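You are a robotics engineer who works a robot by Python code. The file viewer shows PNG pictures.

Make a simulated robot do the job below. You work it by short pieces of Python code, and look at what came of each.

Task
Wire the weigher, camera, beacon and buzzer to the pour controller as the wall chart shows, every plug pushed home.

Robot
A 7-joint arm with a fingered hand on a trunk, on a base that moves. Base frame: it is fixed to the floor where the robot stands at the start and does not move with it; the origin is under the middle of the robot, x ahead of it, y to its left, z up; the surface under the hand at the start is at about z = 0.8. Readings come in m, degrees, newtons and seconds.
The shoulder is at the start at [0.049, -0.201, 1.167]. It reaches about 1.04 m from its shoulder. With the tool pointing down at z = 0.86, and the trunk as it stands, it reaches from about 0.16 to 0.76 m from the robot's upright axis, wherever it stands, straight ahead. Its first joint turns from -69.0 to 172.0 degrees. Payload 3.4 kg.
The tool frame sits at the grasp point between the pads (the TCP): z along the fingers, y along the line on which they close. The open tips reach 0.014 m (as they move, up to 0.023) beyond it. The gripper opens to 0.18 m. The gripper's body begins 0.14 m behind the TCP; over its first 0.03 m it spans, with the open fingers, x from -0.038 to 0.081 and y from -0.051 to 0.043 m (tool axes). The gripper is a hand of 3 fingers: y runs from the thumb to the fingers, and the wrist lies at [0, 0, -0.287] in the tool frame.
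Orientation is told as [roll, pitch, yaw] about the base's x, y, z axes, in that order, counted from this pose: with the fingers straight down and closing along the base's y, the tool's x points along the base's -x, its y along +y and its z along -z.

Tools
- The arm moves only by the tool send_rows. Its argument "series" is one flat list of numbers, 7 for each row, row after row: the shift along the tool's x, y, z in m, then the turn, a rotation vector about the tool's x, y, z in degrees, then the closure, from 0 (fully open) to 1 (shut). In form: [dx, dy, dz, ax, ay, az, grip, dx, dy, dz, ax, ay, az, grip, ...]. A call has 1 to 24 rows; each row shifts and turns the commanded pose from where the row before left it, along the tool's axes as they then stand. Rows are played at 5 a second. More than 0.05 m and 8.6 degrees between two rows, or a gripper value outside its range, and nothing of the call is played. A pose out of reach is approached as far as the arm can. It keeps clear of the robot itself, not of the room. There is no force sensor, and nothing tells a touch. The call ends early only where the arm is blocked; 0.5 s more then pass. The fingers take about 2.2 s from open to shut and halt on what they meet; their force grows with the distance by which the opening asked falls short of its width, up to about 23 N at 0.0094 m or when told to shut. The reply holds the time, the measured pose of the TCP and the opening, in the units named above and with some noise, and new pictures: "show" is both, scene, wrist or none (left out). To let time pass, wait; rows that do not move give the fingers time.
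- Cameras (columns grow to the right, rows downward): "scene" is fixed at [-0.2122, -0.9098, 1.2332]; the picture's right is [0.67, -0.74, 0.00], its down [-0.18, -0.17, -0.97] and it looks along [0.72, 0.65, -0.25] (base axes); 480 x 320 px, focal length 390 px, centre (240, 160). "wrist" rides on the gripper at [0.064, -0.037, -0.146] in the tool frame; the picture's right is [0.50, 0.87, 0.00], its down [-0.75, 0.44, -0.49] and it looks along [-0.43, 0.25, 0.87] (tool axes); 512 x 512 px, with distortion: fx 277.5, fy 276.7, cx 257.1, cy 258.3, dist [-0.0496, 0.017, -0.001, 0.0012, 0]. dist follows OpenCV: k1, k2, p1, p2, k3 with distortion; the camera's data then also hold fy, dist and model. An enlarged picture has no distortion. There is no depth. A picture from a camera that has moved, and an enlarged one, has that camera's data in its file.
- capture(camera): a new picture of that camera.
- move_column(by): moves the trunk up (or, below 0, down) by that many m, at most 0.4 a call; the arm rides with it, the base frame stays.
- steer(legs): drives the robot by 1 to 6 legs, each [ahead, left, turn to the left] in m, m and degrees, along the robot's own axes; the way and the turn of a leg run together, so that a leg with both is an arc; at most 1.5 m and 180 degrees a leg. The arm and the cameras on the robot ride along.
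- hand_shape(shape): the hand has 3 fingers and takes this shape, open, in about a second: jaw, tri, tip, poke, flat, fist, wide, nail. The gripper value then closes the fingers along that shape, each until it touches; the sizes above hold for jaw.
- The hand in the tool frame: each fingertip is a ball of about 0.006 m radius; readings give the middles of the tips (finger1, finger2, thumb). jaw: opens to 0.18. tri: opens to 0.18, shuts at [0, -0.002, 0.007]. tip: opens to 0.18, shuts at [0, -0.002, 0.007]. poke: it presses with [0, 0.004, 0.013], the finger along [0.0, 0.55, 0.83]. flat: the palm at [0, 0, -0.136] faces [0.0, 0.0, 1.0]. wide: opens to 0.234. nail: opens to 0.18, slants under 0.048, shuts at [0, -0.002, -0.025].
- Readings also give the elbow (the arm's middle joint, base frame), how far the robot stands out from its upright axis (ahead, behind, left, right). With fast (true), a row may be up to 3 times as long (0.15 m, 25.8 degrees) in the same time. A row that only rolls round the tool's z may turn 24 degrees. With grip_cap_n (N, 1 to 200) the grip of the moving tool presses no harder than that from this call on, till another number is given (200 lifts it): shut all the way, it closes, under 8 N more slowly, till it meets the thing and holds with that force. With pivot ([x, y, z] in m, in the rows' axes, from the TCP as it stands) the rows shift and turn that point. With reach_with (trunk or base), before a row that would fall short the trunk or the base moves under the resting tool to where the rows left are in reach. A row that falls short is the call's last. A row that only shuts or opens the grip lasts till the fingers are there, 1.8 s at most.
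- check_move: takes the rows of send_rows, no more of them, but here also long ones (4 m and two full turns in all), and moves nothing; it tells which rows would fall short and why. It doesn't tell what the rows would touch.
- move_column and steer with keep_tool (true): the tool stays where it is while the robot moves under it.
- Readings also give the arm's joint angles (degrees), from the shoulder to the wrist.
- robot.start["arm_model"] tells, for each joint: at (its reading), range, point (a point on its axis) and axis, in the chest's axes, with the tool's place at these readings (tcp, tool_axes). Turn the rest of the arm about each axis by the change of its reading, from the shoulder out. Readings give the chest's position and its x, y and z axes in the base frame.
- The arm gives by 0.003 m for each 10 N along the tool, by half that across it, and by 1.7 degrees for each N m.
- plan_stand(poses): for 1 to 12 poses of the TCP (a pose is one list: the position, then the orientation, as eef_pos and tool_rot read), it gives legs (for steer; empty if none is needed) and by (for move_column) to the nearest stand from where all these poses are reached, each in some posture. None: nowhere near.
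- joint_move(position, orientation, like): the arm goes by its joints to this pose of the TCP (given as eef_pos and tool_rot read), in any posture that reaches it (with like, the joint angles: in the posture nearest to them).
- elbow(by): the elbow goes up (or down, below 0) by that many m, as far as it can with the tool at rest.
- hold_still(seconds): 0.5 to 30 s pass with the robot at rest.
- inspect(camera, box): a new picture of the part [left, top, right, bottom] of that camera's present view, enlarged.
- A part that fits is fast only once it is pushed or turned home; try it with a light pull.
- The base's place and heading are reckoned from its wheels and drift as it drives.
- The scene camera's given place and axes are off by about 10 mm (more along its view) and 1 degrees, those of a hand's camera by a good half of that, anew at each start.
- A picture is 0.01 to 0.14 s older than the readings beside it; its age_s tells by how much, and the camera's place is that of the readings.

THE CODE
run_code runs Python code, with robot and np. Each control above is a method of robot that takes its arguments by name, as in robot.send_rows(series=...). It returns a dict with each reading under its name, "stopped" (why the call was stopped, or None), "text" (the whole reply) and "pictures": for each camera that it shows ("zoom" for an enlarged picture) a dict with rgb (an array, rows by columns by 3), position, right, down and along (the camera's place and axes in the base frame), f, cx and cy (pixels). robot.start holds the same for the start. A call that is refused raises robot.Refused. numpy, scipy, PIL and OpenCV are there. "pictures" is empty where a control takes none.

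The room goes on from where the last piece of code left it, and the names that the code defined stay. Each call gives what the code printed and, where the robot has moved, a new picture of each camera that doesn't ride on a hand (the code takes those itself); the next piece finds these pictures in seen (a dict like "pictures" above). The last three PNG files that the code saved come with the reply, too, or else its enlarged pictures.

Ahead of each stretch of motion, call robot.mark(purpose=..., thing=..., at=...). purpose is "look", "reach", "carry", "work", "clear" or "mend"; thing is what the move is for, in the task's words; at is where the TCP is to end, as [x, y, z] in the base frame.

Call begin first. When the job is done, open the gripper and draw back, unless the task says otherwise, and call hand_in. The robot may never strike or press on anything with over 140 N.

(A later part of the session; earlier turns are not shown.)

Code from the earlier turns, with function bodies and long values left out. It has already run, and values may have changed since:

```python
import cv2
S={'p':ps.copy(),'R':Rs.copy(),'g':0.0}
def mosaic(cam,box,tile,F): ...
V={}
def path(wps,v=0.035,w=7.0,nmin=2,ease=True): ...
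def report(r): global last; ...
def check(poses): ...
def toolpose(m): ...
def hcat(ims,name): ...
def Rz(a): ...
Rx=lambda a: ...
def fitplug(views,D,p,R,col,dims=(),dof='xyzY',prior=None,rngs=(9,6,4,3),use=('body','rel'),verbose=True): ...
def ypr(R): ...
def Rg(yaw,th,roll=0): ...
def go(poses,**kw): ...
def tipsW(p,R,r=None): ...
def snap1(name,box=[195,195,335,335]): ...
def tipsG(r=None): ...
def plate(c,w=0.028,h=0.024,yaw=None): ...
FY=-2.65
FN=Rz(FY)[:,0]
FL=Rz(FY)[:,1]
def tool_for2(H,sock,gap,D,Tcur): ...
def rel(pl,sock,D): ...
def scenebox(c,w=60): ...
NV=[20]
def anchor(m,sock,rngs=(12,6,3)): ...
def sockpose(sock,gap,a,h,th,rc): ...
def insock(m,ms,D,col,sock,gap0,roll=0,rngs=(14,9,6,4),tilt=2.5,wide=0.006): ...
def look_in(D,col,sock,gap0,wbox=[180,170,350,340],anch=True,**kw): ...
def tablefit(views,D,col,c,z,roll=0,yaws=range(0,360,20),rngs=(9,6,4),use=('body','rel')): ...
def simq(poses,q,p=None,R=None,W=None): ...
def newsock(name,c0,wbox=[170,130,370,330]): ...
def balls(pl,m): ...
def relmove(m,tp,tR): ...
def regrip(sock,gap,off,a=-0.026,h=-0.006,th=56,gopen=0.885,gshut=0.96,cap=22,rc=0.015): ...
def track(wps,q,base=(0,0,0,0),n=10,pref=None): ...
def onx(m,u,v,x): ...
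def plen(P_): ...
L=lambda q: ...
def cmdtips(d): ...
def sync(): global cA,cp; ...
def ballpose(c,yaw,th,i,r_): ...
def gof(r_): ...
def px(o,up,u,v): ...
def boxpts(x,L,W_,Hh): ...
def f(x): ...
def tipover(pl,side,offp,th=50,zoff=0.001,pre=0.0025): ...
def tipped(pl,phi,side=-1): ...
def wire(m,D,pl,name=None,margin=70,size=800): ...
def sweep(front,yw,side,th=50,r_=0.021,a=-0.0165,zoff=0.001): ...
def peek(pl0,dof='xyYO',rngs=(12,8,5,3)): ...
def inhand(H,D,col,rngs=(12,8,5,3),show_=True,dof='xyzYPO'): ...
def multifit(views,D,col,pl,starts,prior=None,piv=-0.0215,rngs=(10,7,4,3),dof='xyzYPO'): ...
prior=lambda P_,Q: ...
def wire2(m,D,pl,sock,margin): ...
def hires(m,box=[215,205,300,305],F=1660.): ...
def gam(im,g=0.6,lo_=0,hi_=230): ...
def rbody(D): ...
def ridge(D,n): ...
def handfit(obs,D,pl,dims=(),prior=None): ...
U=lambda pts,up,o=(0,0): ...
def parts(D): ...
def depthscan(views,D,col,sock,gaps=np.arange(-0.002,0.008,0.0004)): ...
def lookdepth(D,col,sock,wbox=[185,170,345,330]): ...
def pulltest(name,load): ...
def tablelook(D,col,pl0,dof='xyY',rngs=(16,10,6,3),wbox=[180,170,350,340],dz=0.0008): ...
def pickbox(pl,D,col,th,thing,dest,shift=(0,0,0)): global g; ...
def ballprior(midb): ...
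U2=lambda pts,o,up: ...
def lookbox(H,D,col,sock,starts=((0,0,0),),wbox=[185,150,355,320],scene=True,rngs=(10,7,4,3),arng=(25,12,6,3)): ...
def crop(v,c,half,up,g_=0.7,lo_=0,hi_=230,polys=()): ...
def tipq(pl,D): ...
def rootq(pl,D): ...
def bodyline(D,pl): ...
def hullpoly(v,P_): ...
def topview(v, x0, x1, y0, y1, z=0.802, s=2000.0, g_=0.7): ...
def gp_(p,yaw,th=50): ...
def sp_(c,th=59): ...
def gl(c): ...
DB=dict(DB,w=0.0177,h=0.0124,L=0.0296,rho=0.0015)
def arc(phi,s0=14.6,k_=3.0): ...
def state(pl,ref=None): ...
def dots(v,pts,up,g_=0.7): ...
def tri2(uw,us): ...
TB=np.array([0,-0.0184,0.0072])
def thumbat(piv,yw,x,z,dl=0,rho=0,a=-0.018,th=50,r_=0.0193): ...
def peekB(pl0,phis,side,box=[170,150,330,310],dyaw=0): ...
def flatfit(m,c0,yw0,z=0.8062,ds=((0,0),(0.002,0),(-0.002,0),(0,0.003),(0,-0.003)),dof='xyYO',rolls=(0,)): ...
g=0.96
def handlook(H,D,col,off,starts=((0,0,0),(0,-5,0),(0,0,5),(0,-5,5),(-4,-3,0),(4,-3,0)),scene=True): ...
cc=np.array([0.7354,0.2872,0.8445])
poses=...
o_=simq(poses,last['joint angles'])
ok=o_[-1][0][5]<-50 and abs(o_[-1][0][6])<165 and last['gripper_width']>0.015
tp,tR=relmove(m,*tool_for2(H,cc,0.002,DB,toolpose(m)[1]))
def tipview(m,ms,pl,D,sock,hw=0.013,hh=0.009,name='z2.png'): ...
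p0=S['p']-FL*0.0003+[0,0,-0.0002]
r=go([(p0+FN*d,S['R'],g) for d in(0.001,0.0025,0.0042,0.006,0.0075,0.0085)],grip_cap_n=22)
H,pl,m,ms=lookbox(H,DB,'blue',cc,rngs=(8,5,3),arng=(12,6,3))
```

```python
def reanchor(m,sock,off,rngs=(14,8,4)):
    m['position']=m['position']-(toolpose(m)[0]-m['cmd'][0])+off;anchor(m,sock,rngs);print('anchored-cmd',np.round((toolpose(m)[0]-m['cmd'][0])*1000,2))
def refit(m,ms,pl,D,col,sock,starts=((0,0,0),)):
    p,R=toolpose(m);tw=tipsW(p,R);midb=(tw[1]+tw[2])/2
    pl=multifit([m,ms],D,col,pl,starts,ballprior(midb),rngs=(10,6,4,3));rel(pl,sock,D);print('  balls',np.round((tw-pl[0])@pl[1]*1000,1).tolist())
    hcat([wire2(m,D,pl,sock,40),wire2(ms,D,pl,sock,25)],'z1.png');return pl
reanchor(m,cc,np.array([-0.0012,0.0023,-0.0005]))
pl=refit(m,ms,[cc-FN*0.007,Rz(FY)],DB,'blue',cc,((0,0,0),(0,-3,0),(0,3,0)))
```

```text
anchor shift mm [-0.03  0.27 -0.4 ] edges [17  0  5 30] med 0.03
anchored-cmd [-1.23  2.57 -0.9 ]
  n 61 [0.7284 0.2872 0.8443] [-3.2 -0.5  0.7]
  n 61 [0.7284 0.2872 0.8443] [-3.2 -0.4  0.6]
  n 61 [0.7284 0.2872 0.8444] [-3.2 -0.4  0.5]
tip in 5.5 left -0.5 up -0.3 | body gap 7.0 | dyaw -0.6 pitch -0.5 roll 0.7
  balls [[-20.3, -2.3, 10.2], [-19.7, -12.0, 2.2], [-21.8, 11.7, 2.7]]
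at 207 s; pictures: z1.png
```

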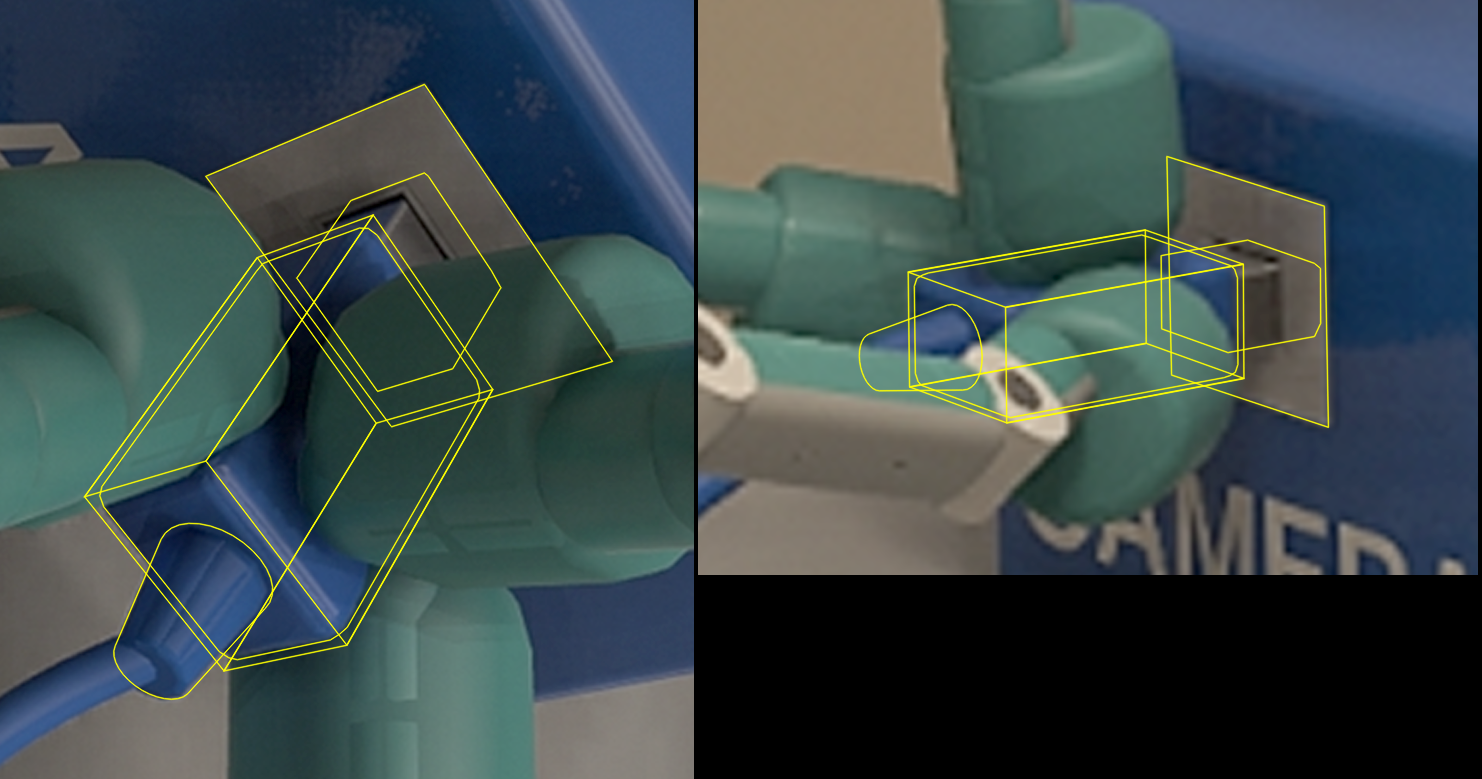

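```python
p0=S['p'].copy();D_=0.0118
robot.mark(purpose='work',thing='blue plug home in the camera socket',at=(p0+FN*D_).tolist())
r=go([(p0+FN*d+[0,0,-0.0006*d/D_],S['R'],g) for d in(0.0015,0.0037,0.006,0.0083,0.0103,D_,D_)],grip_cap_n=22);tipsG()
def homelook(sock,D,col,off,gap0=0.0):
    NV[0]+=1;m=snap1('w%d'%NV[0],[185,170,345,330]);reanchor(m,sock,off)
    ms=mosaic('scene',scenebox(sock-FN*0.01),60,2340.);V['s%d'%NV[0]]=ms
    pl=refit(m,ms,[sock-FN*gap0,Rz(FY)],D,col,sock,((0,0,0),(0,-3,0)))
    hp=[(hullpoly(ms,bodyline(D,(sock,Rz(FY)))),(255,255,0))]
    hcat([crop(ms,sock-FN*0.016,55,7,0.7,10,200,hp)[0],crop(ms,sock-FN*0.016,55,7,0.7,10,200)[0]],'z2.png');return pl,m,ms
pl,m,ms=homelook(cc,DB,'blue',np.array([-0.005,0.003,-0.0003]))
```

```text
t 208.7 pos [0.7139, 0.2851, 0.8562] err mm [-5.   1.   0.5] rot err [0.15 0.09 0.06] w 0.0198 stopped None
  tips [[-0.0001, 0.0013, 0.0023], [-0.0106, 0.0069, 0.0066], [-0.0003, -0.0145, 0.0047]] q [65.9, 1.3, -84.6, 73.7, -1.1, -74.2, 149.8] elbow [0.2935, -0.0238, 0.9773] chest [-0.0606, 0.1504, 1.1669]
   r [ 1.3 12.6 14.5] z [2.3 6.6 4.7] tang [ 1.2 -0.7 -0.3]
anchor shift mm [0.05 0.1  0.01] edges [10  0  0 20] med 0.03
anchored-cmd [-4.95  3.1  -0.29]
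  n 69 [0.7348 0.2874 0.8443] [-4.7 -2.5  1.9]
  n 65 [0.7349 0.2874 0.8442] [-4.6 -2.4  2.5]
tip in 11.9 left -0.2 up -0.8 | body gap 0.6 | dyaw -2.0 pitch -2.5 roll 1.9
  balls [[-19.0, -2.7, 9.7], [-17.8, -12.6, 1.9], [-20.6, 11.1, 1.8]]
at 209 s; pictures: scene, z1.png, z2.png
```

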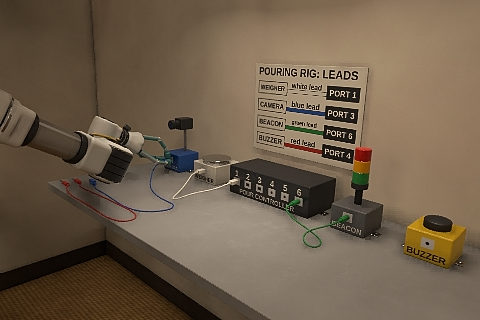

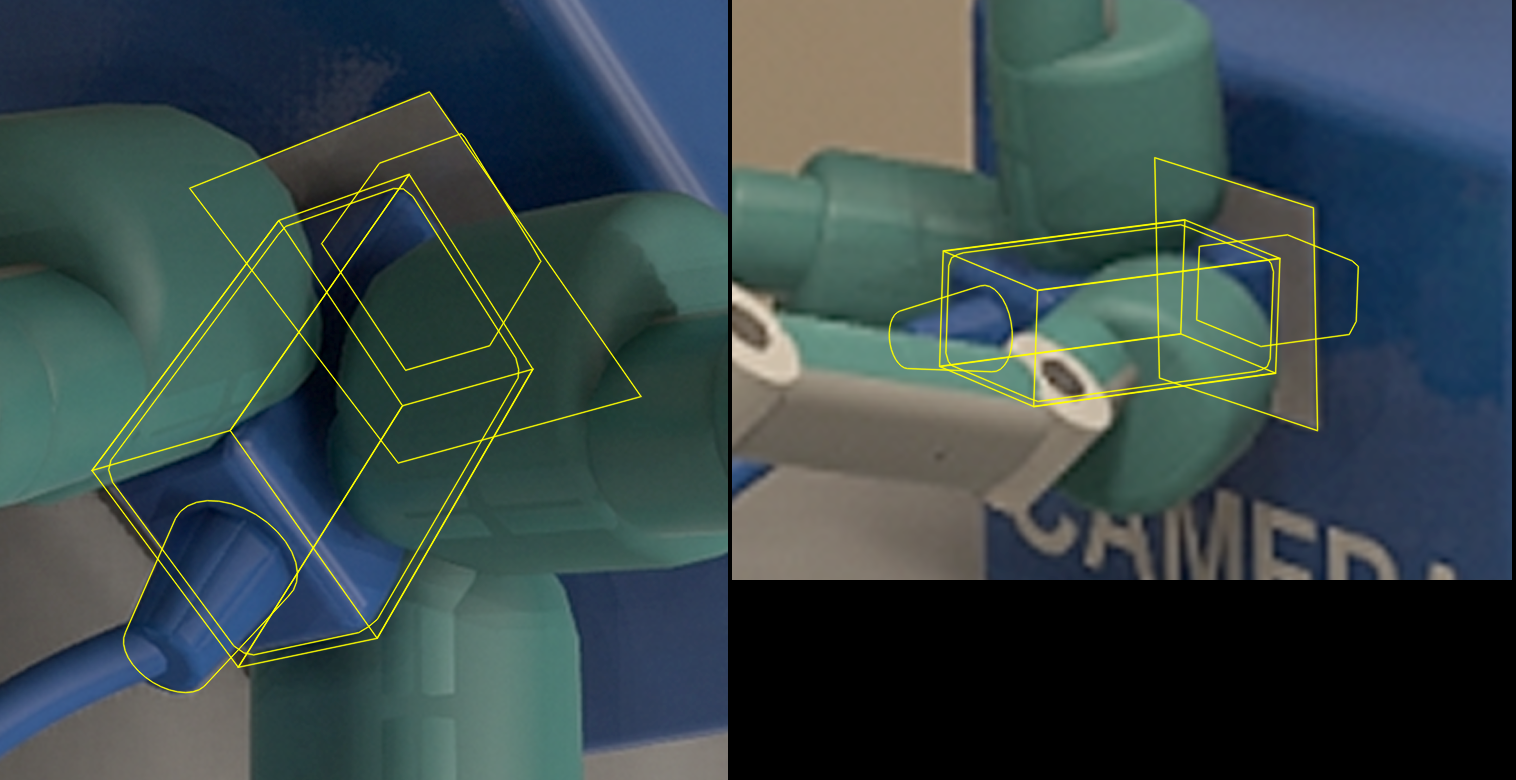

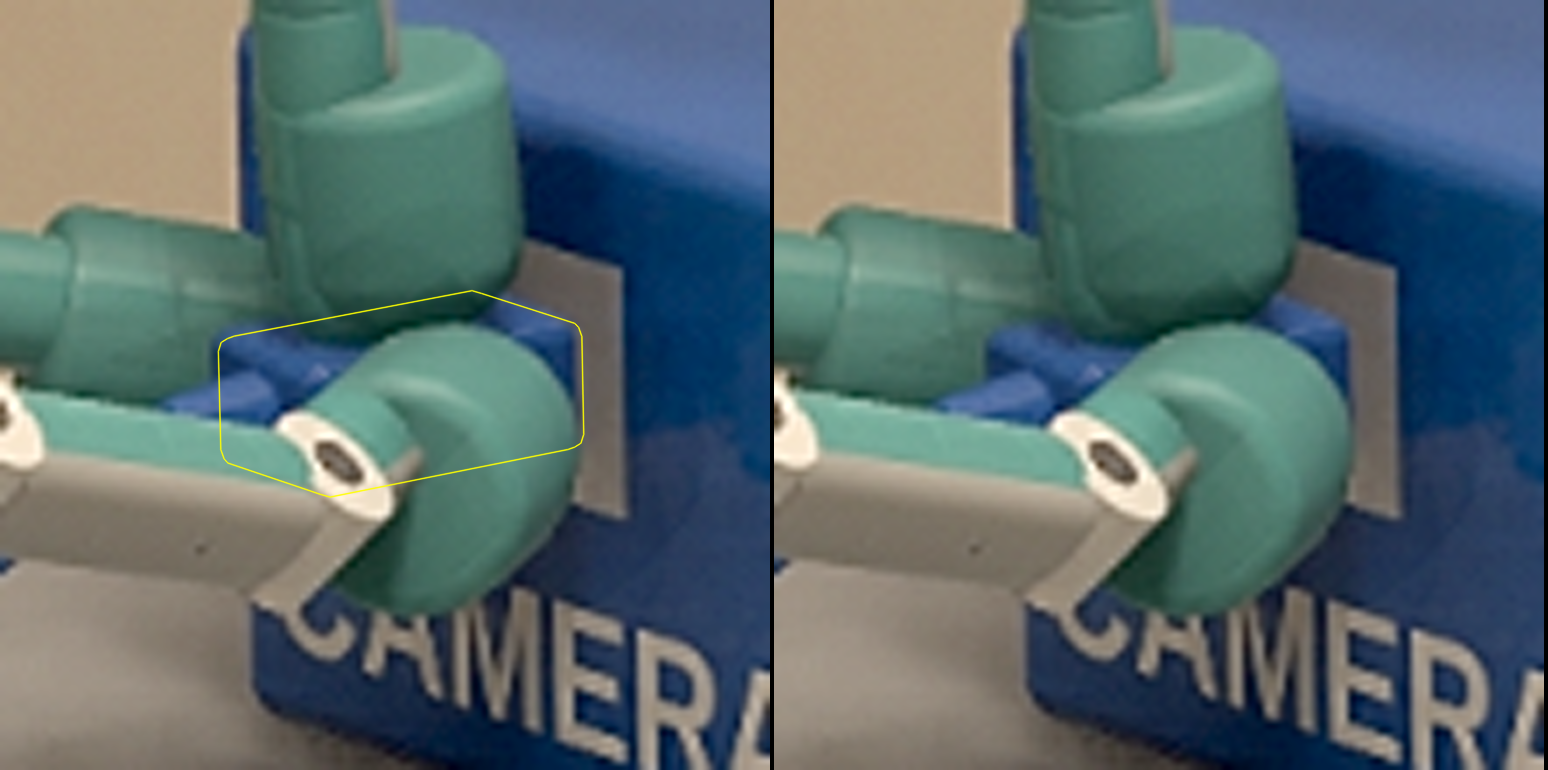

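```python
p0=S['p'].copy();v2=ms
robot.mark(purpose='work',thing='blue plug home in the camera socket',at=(p0+FN*0.0025).tolist())
r=go([(p0+FN*d+[0,0,-0.15*d],S['R'],g) for d in(0.0013,0.0025)],grip_cap_n=22);tipsG()
pl,m,ms=homelook(cc,DB,'blue',np.array([-0.007,0.0032,0.0]))
hp=[(hullpoly(ms,bodyline(DB,(cc,Rz(FY)))),(255,255,0))]
hcat([crop(v2,cc-FN*0.016,55,7,0.7,10,200,hp)[0],crop(ms,cc-FN*0.016,55,7,0.7,10,200,hp)[0]],'z2.png')
```

```text
t 209.7 pos [0.715, 0.2837, 0.856] err mm [-6.4 -0.3  0.7] rot err [0.15 0.09 0.16] w 0.0206 stopped None
  tips [[-0.0005, 0.001, 0.0004], [-0.0125, 0.007, 0.0066], [-0.0003, -0.0145, 0.0047]] q [65.9, 1.2, -84.5, 73.3, -1.0, -73.9, 149.6] elbow [0.2935, -0.0237, 0.9785] chest [-0.0604, 0.15, 1.1685]
   r [ 1.1 14.3 14.5] z [0.4 6.6 4.7] tang [ 1.1  0.2 -0.3]
anchor shift mm [0.15 0.14 0.1 ] edges [10  0  0 20] med 0.03
anchored-cmd [-6.85  3.34  0.1 ]
  n 66 [0.7352 0.2872 0.8439] [-4.4 -2.4  1.8]
  n 65 [0.7352 0.2872 0.8439] [-4.4 -2.4  1.7]
tip in 12.2 left -0.4 up -1.1 | body gap 0.2 | dyaw -1.8 pitch -2.4 roll 1.8
  balls [[-20.7, -2.3, 10.5], [-18.3, -13.2, 0.8], [-20.3, 11.5, 2.2]]
at 210 s; pictures: scene, z1.png, z2.png
```

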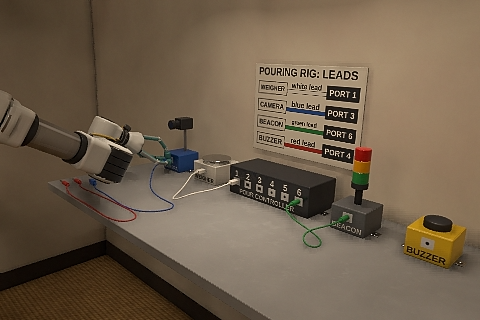

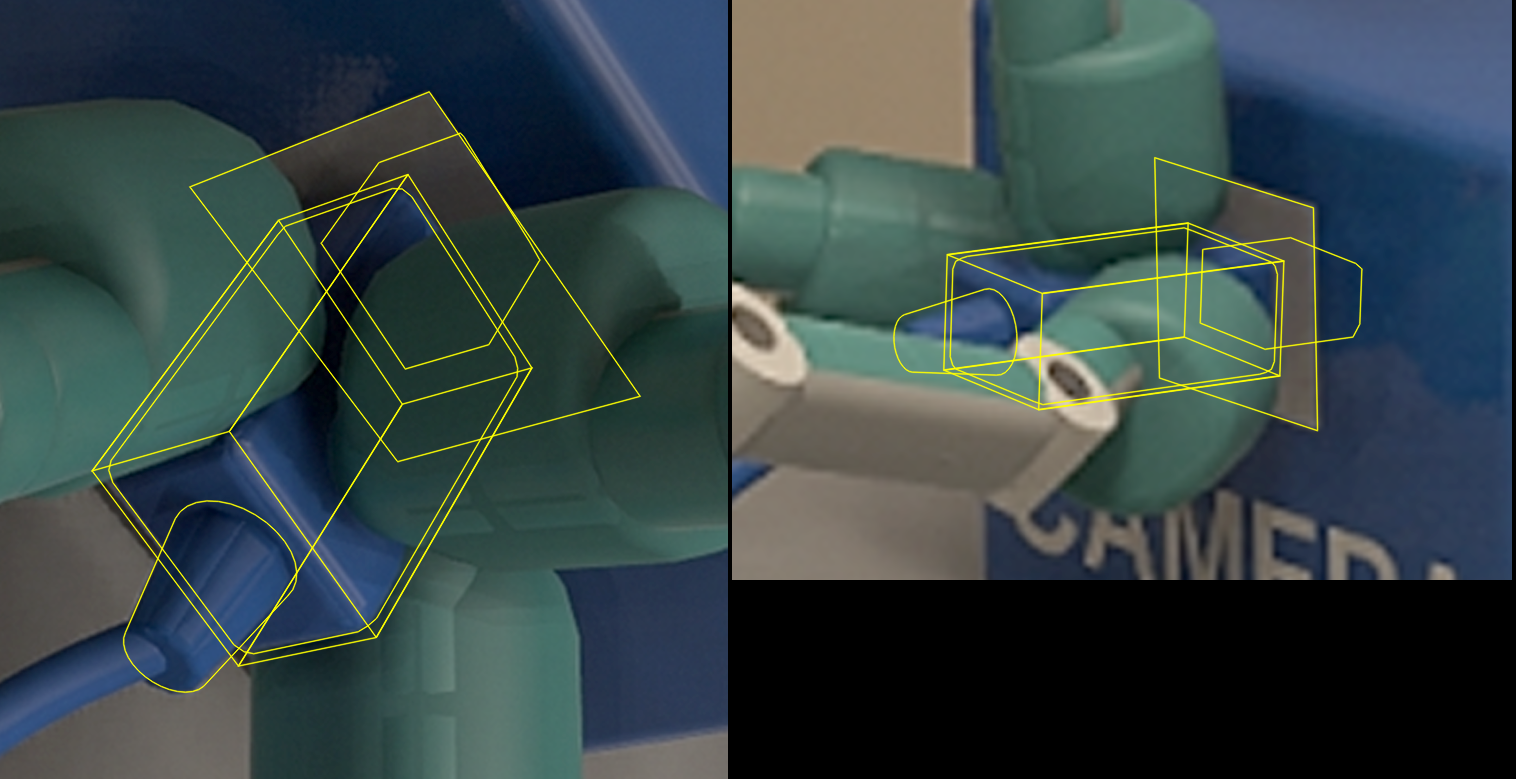

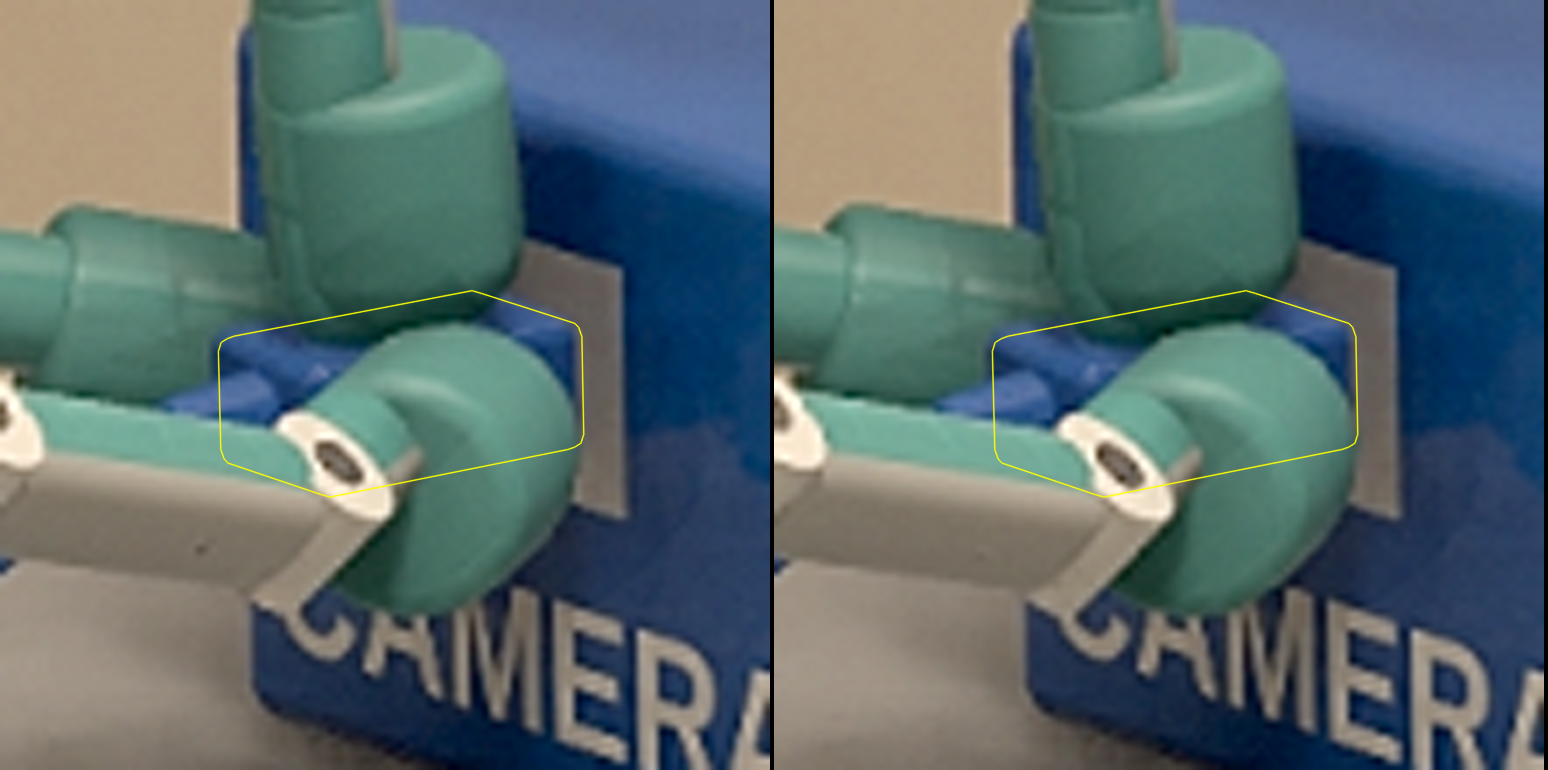

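```python
p0=S['p'].copy();v2=ms;m2=m
r=go([(p0+FN*d+[0,0,-0.2*d]-FL*0.15*d,S['R'],g) for d in(0.0013,0.0026)],grip_cap_n=23);tipsG()
pl,m,ms=homelook(cc,DB,'blue',np.array([-0.009,0.0038,0.0005]))
hcat([crop(v2,cc-FN*0.016,55,7,0.7,10,200,hp)[0],crop(ms,cc-FN*0.016,55,7,0.7,10,200,hp)[0]],'z2.png')
po=[(plate(cc),(255,0,0))]
hcat([crop(m2,cc,100,4,0.6,5,150,po)[0],crop(m,cc,100,4,0.6,5,150,po)[0]],'z1.png')
```

```text
t 210.6 pos [0.7171, 0.2849, 0.8576] err mm [-6.8  1.4  2.8] rot err [ 0.24 -0.1   0.18] w 0.0206 stopped None
  tips [[-0.0017, 0.001, -0.0003], [-0.01, 0.0087, 0.0053], [-0.0004, -0.0125, 0.005]] q [66.7, 1.2, -85.5, 72.9, -0.2, -73.5, 150.3] elbow [0.2938, -0.0254, 0.9811] chest [-0.0608, 0.15, 1.1685]
   r [ 2.  13.3 12.5] z [-0.3  5.3  5. ] tang [ 1.7 -2.5 -0.4]
anchor shift mm [ 2.75  0.3  -0.02] edges [10  0  0 14] med 0.04
anchored-cmd [-6.25  4.1   0.48]
  n 61 [0.7365 0.2864 0.8427] [-4.2 -3.   0.8]
  n 53 [0.7363 0.2862 0.8427] [-4.4 -2.8  3.7]
tip in 13.6 left -1.1 up -2.5 | body gap -1.1 | dyaw -1.5 pitch -3.0 roll 0.8
  balls [[-20.2, -1.7, 10.8], [-16.5, -12.2, 4.8], [-17.9, 11.0, 4.0]]
at 211 s; pictures: scene, z2.png, z1.png
```

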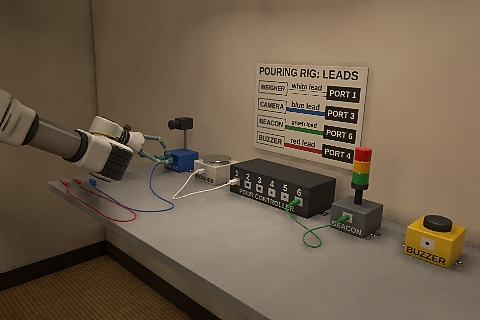

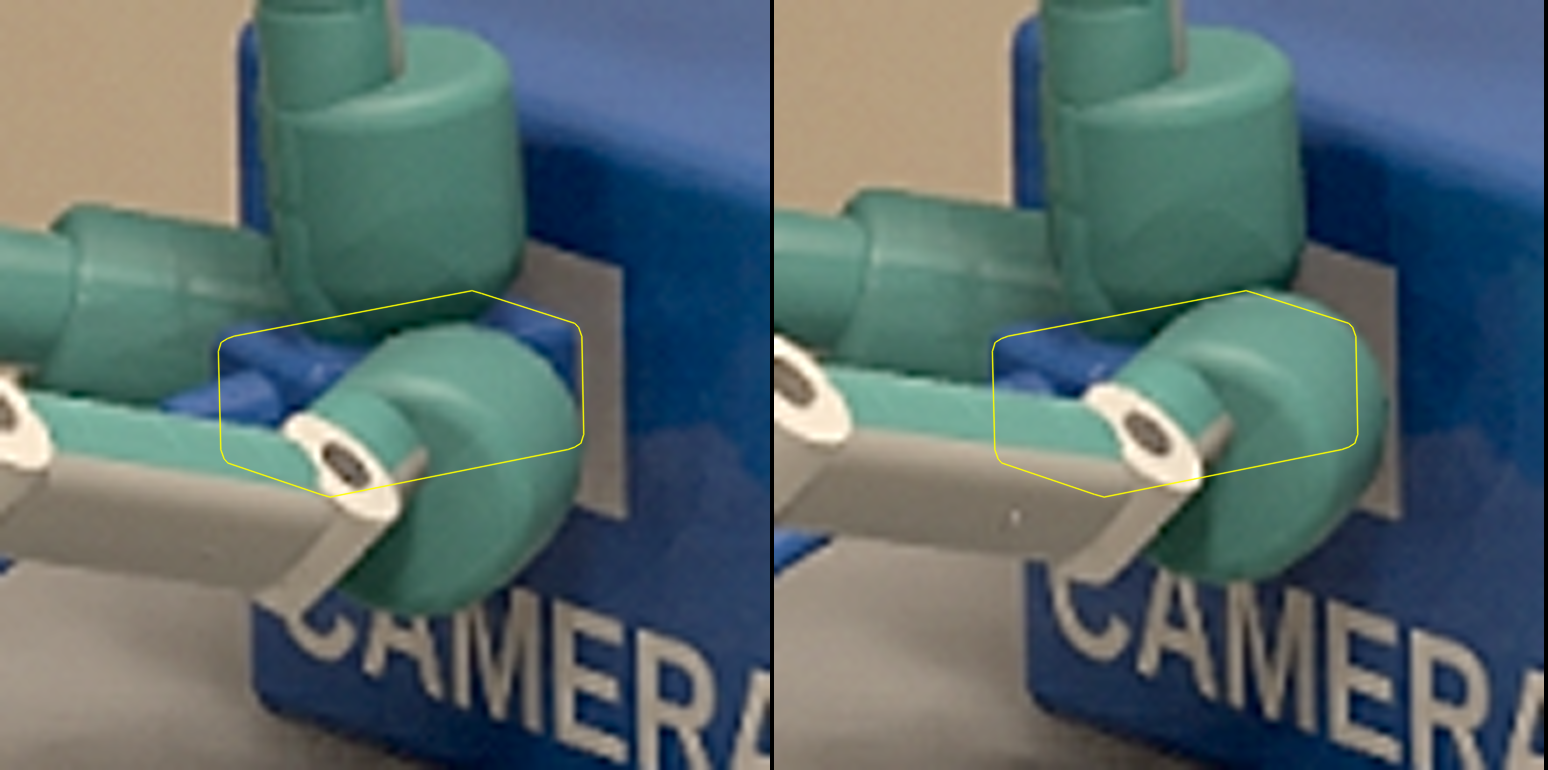

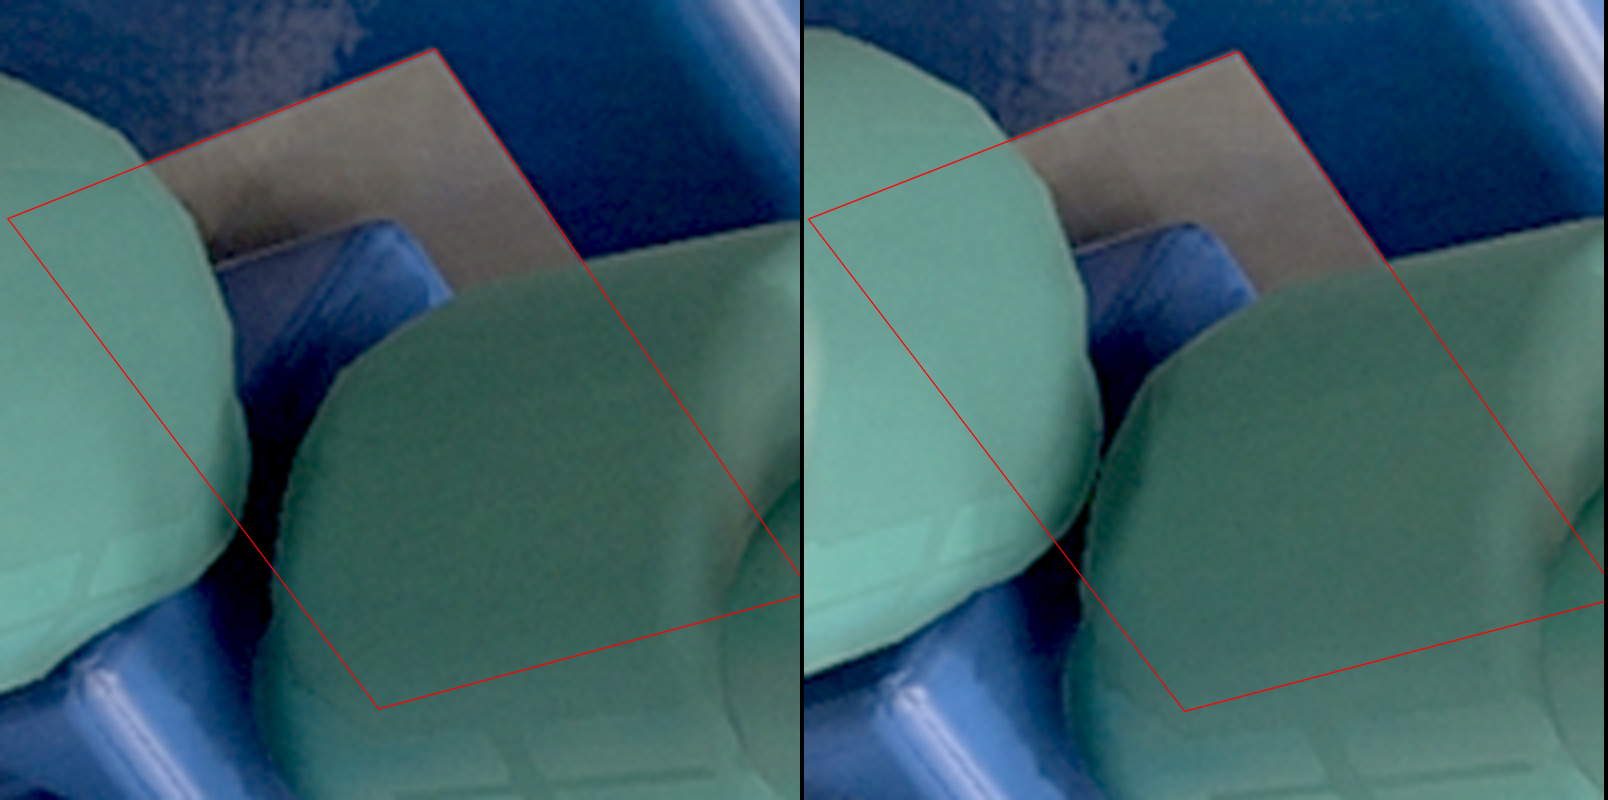

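```python
r=pulltest('blue plug in the camera',0.0075)
pl,m,ms=homelook(cc,DB,'blue',np.array([-0.0002,0.0025,-0.0005]))
hcat([crop(m2,cc,100,4,0.6,5,150,po)[0],crop(m,cc,100,4,0.6,5,150,po)[0]],'z1.png')
ms2=mosaic('scene',[55,150,200,230],60,2340.);V['s85w']=ms2;hcat([cv2.resize(gam(ms2['rgb'].astype(float),0.7),None,fx=1.7,fy=1.7,interpolation=cv2.INTER_CUBIC)],'z3.png')
```

```text
t 212.1 pos [0.7143, 0.2846, 0.8559] err mm [0.8 0.6 1.1] rot err [ 0.42 -0.2   0.26] w 0.0194 stopped None
  tips [[0.0064, 0.0037, 0.0048], [-0.01, 0.0087, 0.0053], [0.0002, -0.0149, 0.0071]] q [66.2, 1.8, -85.3, 74.4, -1.1, -74.3, 150.5] elbow [0.2964, -0.0278, 0.981] chest [-0.0587, 0.1515, 1.1679]
   r [ 7.4 13.3 14.9] z [4.8 5.3 7.1] tang [ 0.  -2.5  0.2]
anchor shift mm [ 2.05  0.03 -0.61] edges [ 7  4  9 21] med 0.26
anchored-cmd [ 1.85  2.53 -1.11]
  n 71 [0.7362 0.2867 0.843 ] [-3.7 -1.1  1.9]
  n 64 [0.7362 0.2868 0.843 ] [-3.7 -1.2  2. ]
tip in 13.3 left -0.7 up -1.7 | body gap -0.8 | dyaw -1.1 pitch -1.1 roll 1.9
  balls [[-13.4, -1.4, 14.6], [-18.4, -13.6, 3.6], [-18.1, 12.1, 1.0]]
at 212 s; pictures: scene, z2.png, z1.png, z3.png
```

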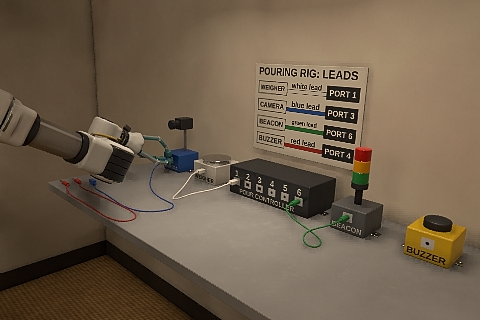

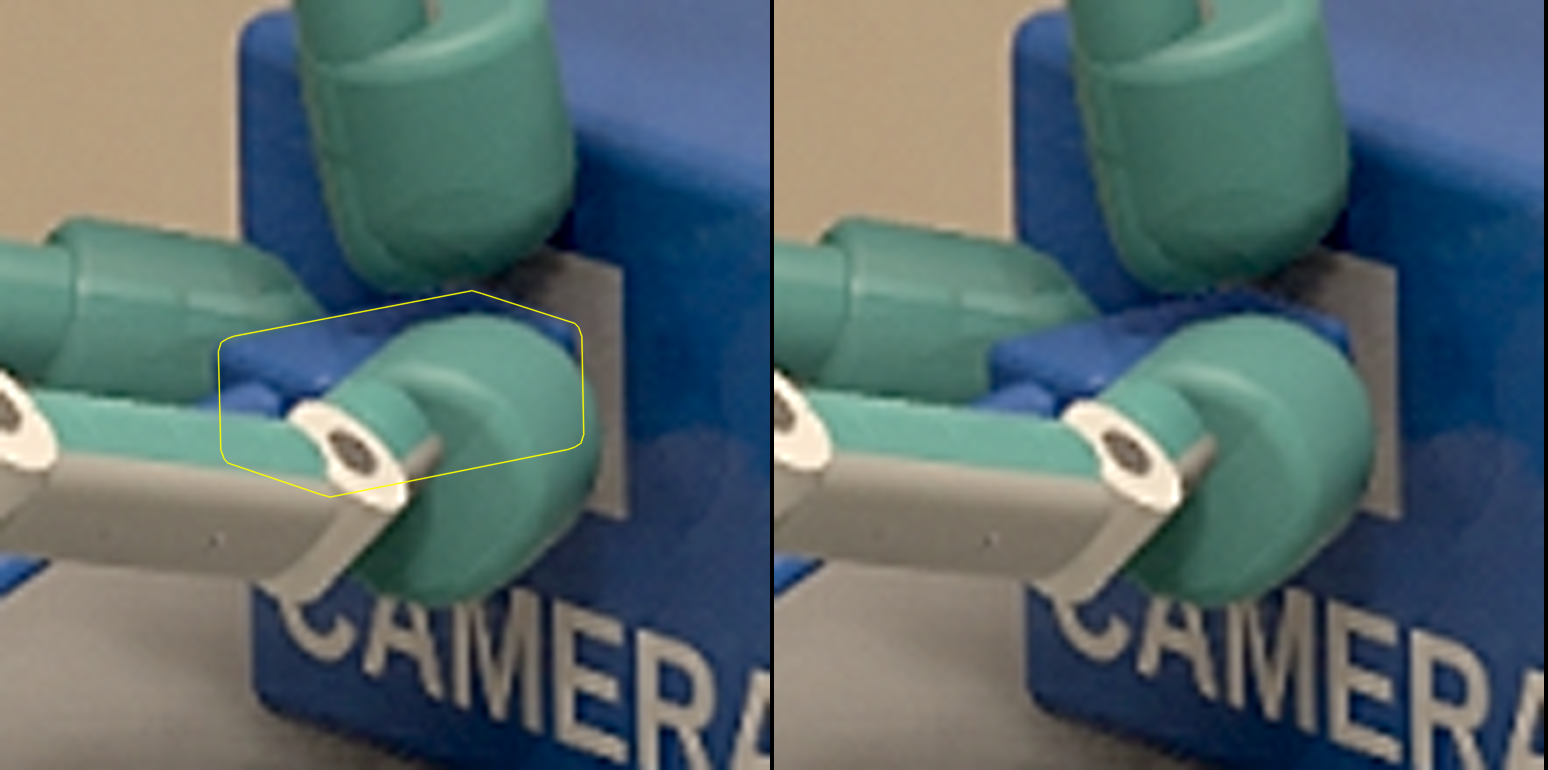

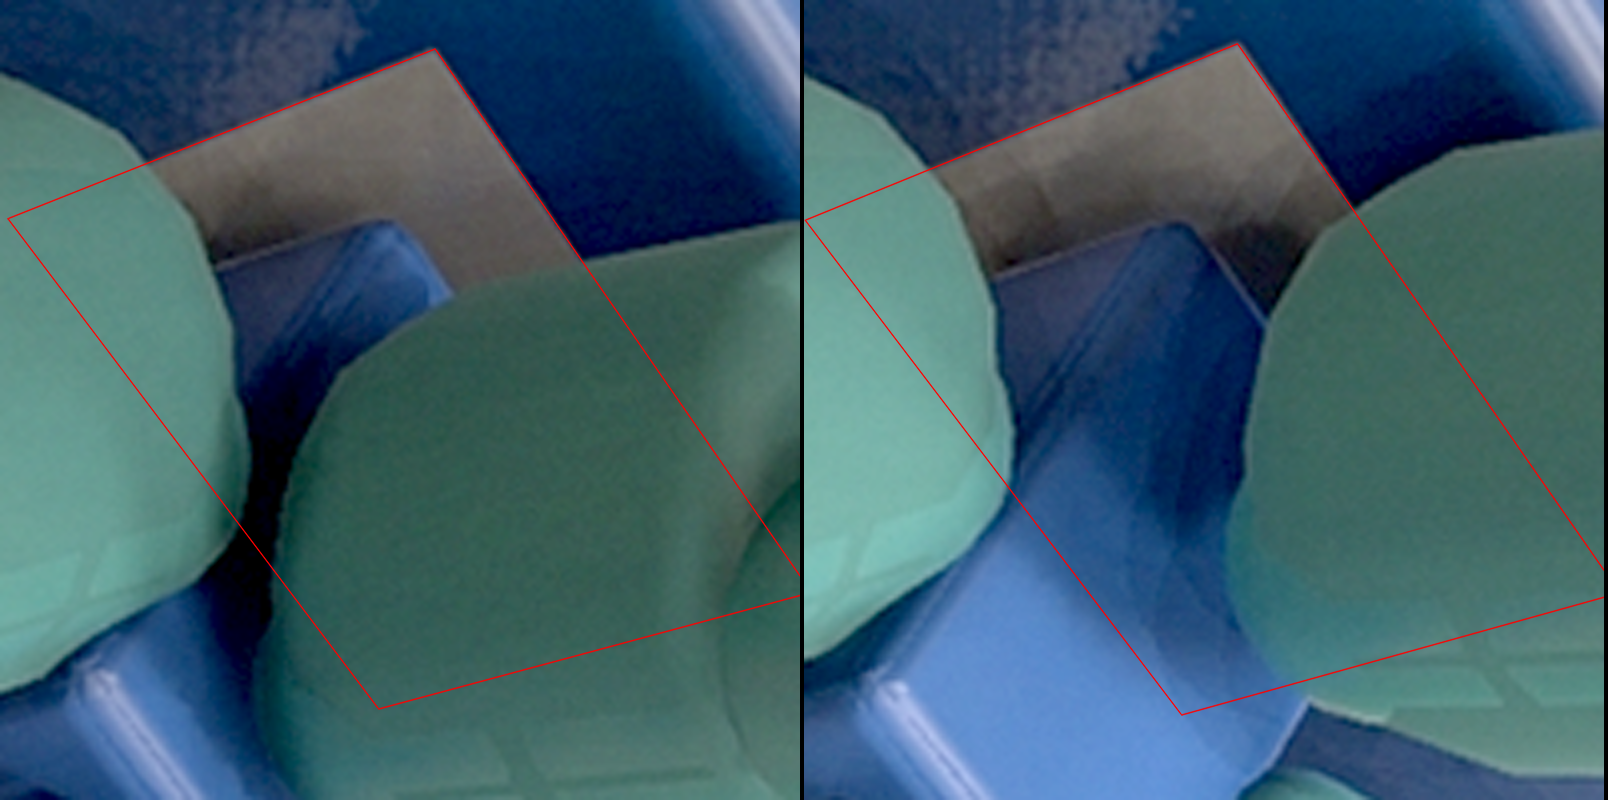

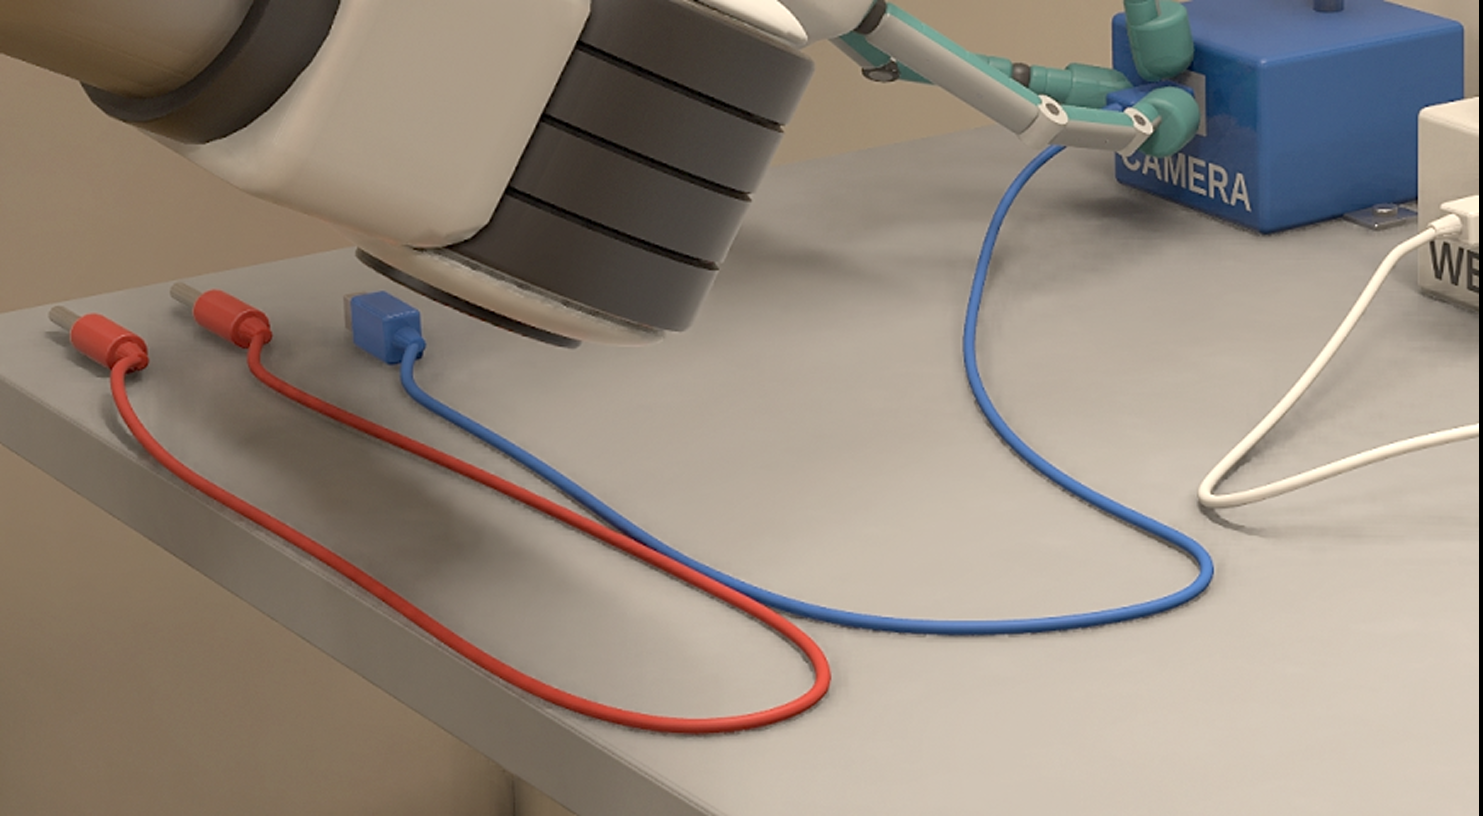

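```python
_,*bAs=fitplug([ms2],DB,np.array([0.434,0.3465,0.80885]),Rz(84.3)@Rx(90),'blue',dof='xyYO',use=('body','rel','pin'),rngs=(8,6,4,3))
plA=[bAs[0]+[0.0006,-0.0028,0],Rz(ypr(bAs[1])[0])@Rx(90)];ywA=ypr(plA[1])[0]
def ballat(piv,yw,side,i,x,z,dl=0,rho=0,a=-0.017,th=50,r_=0.0193):
    b=[None,np.array([-0.0169,0.0087,0.0072]),TB][i]*[ (r_-0.001)/0.0183,(r_-0.001)/0.0183,1]
    c=np.r_[piv[:2],0.8]+Rz(yw)@[a,side*x,0]+[0,0,z];T=Rg(yw+dl,th,rho);return c-T@b,T,gof(r_)
pivA=plA[0]+Rz(ywA)@[0,-0.0062,0]
w0=ballat(pivA,ywA,-1,2,-0.0245,0.019,r_=0.021)
p0=S['p'].copy();Ra=S['R'].copy()
rel_=[(p0,Ra,0.90),(p0-FN*0.001+[0,0,0.001],Ra,0.87)]
sv=dict(S);S.update(p=rel_[-1][0],g=0.87)
poses=rel_+path([(p0-FN*0.022+[0,0,0.022],Ra,0.86),(p0-FN*0.10+[0,0.005,0.04],Rz(22)@Ra,0.85),(w0[0]+[0.012,-0.003,0.03],Rz(-4)@w0[1],w0[2]),w0],v=0.028,w=6.5);S.update(sv)
print(len(poses),check(poses))
for q_,pts in simq(poses,last['joint angles'])[::2]: print(np.round(q_),np.round(pts[3],2),np.round(pts[5],2))
```

```text
fit n [63] med 0.12 p [0.433  0.3482 0.8088] yaw 84.4 pitch(up) 0.0 roll 90.3 {}
20 every row is in reach
[ 66.   2. -85.  74.  -1. -75. 150.] [ 0.29 -0.03  0.98] [0.46 0.3  1.  ]
[ 67.   2. -85.  76.  -0. -77. 150.] [ 0.3  -0.03  0.98] [0.45 0.3  1.01]
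[ 66.   5. -84.  87.  -0. -81. 148.] [ 0.29 -0.05  0.98] [0.42 0.29 1.03]
[ 65.  15. -85. 102.   1. -74. 142.] [ 0.29 -0.12  0.98] [0.38 0.23 1.04]
[ 67.  24. -86. 111.   8. -61. 133.] [ 0.28 -0.18  0.99] [0.37 0.17 1.04]
[ 71.  30. -89. 116.  18. -49. 121.] [ 0.27 -0.22  1.02] [0.37 0.13 1.05]
[ 78.  34. -95. 118.  32. -40. 109.] [ 0.28 -0.24  1.06] [0.38 0.11 1.06]
[  86.   34. -101.  119.   46.  -32.   96.] [ 0.29 -0.24  1.1 ] [0.4  0.11 1.06]
[  92.   33. -108.  119.   59.  -26.   84.] [ 0.3  -0.23  1.14] [0.4  0.11 1.05]
[  94.   31. -112.  117.   67.  -21.   74.] [ 0.3  -0.22  1.14] [0.41 0.11 1.03]
at 212 s; pictures: scene
```

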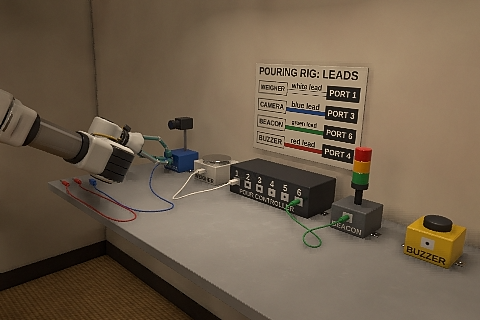

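```python
robot.mark(purpose='clear',thing='blue plug in the camera',at=(p0-FN*0.022+[0,0,0.022]).tolist())
robot.mark(purpose='reach',thing='second blue plug',at=w0[0].tolist())
r=go(poses,grip_cap_n=18)
pl,m=tablelook(DB,'blue',plA,dz=0);_,*plz=fitplug([m],DB,*pl,'blue',dof='xyzY',use=('body','rel','pin'),rngs=(4,3));wire(m,DB,plz,'z1.png')
tw=tipsW(S['p'],S['R'])
for q_ in(pl,plz): print(np.round((tw-q_[0]+[0,0,0.00885])@Rz(ypr(q_[1])[0])*1000,1).tolist())
```

```text
t 216.9 pos [0.4326, 0.3287, 0.831] err mm [ 1.5 -0.8 -0.3] rot err [0.37 0.08 0.12] w 0.0263 stopped None
  tips [[0.0169, 0.0101, 0.009], [-0.0168, 0.0101, 0.0071], [0.0006, -0.0202, 0.0079]] q [94.3, 30.1, -115.2, 116.0, 66.0, -17.7, 73.2] elbow [0.3066, -0.2165, 1.1476] chest [-0.0596, 0.1486, 1.1695]
view 86 tool-cmd [ 0.6  0.8 -0.5]
fit n [192] med 0.31 p [0.4339 0.3451 0.8088] yaw 84.5 pitch(up) -0.0 roll 90.0 {}
fit n [192] med 0.4 p [0.4337 0.3449 0.8092] yaw 84.4 pitch(up) -0.0 roll 90.0 {}
z1.png origin 56 166 up 2.1
[[3.8, 0.9, 40.6], [-16.5, -15.9, 19.5], [-15.9, 19.1, 18.9]]
[[4.0, 0.8, 40.3], [-16.2, -16.1, 19.2], [-15.7, 18.9, 18.6]]
at 217 s; pictures: scene, z1.png
```

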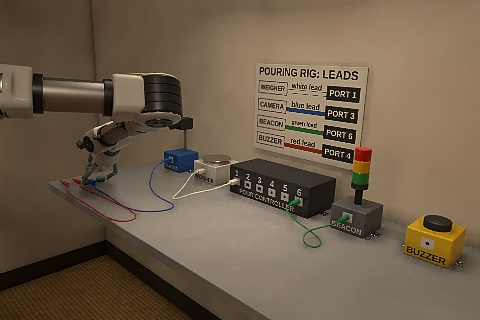

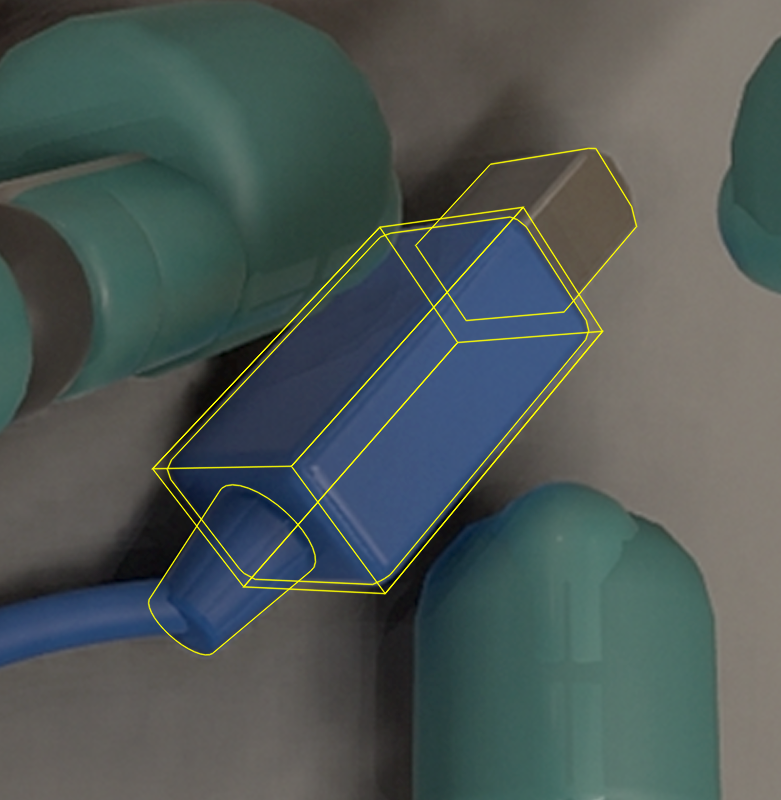

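```python
plA=[(pl[0]+plz[0])/2,plz[1]];plA[0][2]=0.80885;ywA=84.5;pivA=plA[0]+Rz(ywA)@[0,-0.0062-0.0005,0];zo=0.0004
bt=lambda x,z:ballat(pivA,ywA,-1,2,x,z+zo,r_=0.021,a=-0.0175)
poses=[bt(-0.0245,0.0165),bt(-0.0232,0.0143),bt(-0.0215,0.0134),bt(-0.0198,0.0135)]+[bt(*arc(f_,14.3,2.6)) for f_ in(0,4,8,13,18,23,28,32)]
robot.mark(purpose='work',thing='lay the second blue plug on its broad side',at=bt(*arc(55))[0].tolist())
r=go(poses)
pl,m,ms=peekB(plA,(0,12,22,32,60,90),-1,[180,170,350,340])
```

```text
t 219.9 pos [0.4489, 0.3257, 0.8342] err mm [ 1.4 -1.4  0.8] rot err [0.37 0.08 0.03] w 0.0263 stopped None
  tips [[0.0169, 0.0101, 0.009], [-0.0168, 0.0101, 0.0071], [0.0003, -0.0208, 0.0076]] q [97.6, 28.8, -117.4, 113.9, 73.4, -15.2, 68.2] elbow [0.3081, -0.2073, 1.1676] chest [-0.0595, 0.1485, 1.1695]
[ 0.9 -1.6  0.9]
0 23 [0.4345 0.3432 0.8105] [ 94.3  -0.  109.5]
12 32 [0.4384 0.3447 0.8106] [85.1 -0.  73.7]
22 35 [0.4397 0.3466 0.8072] [ 87.7   0.2 129. ]
32 102 [0.4408 0.344  0.8129] [ 81.6   0.  122.5]
60 73 [0.4425 0.3432 0.8122] [ 81.2  -0.1 154.8]
90 25 [0.4537 0.3487 0.795 ] [  84.     0.5 -169.6]
at 220 s; pictures: scene, z1.png
```

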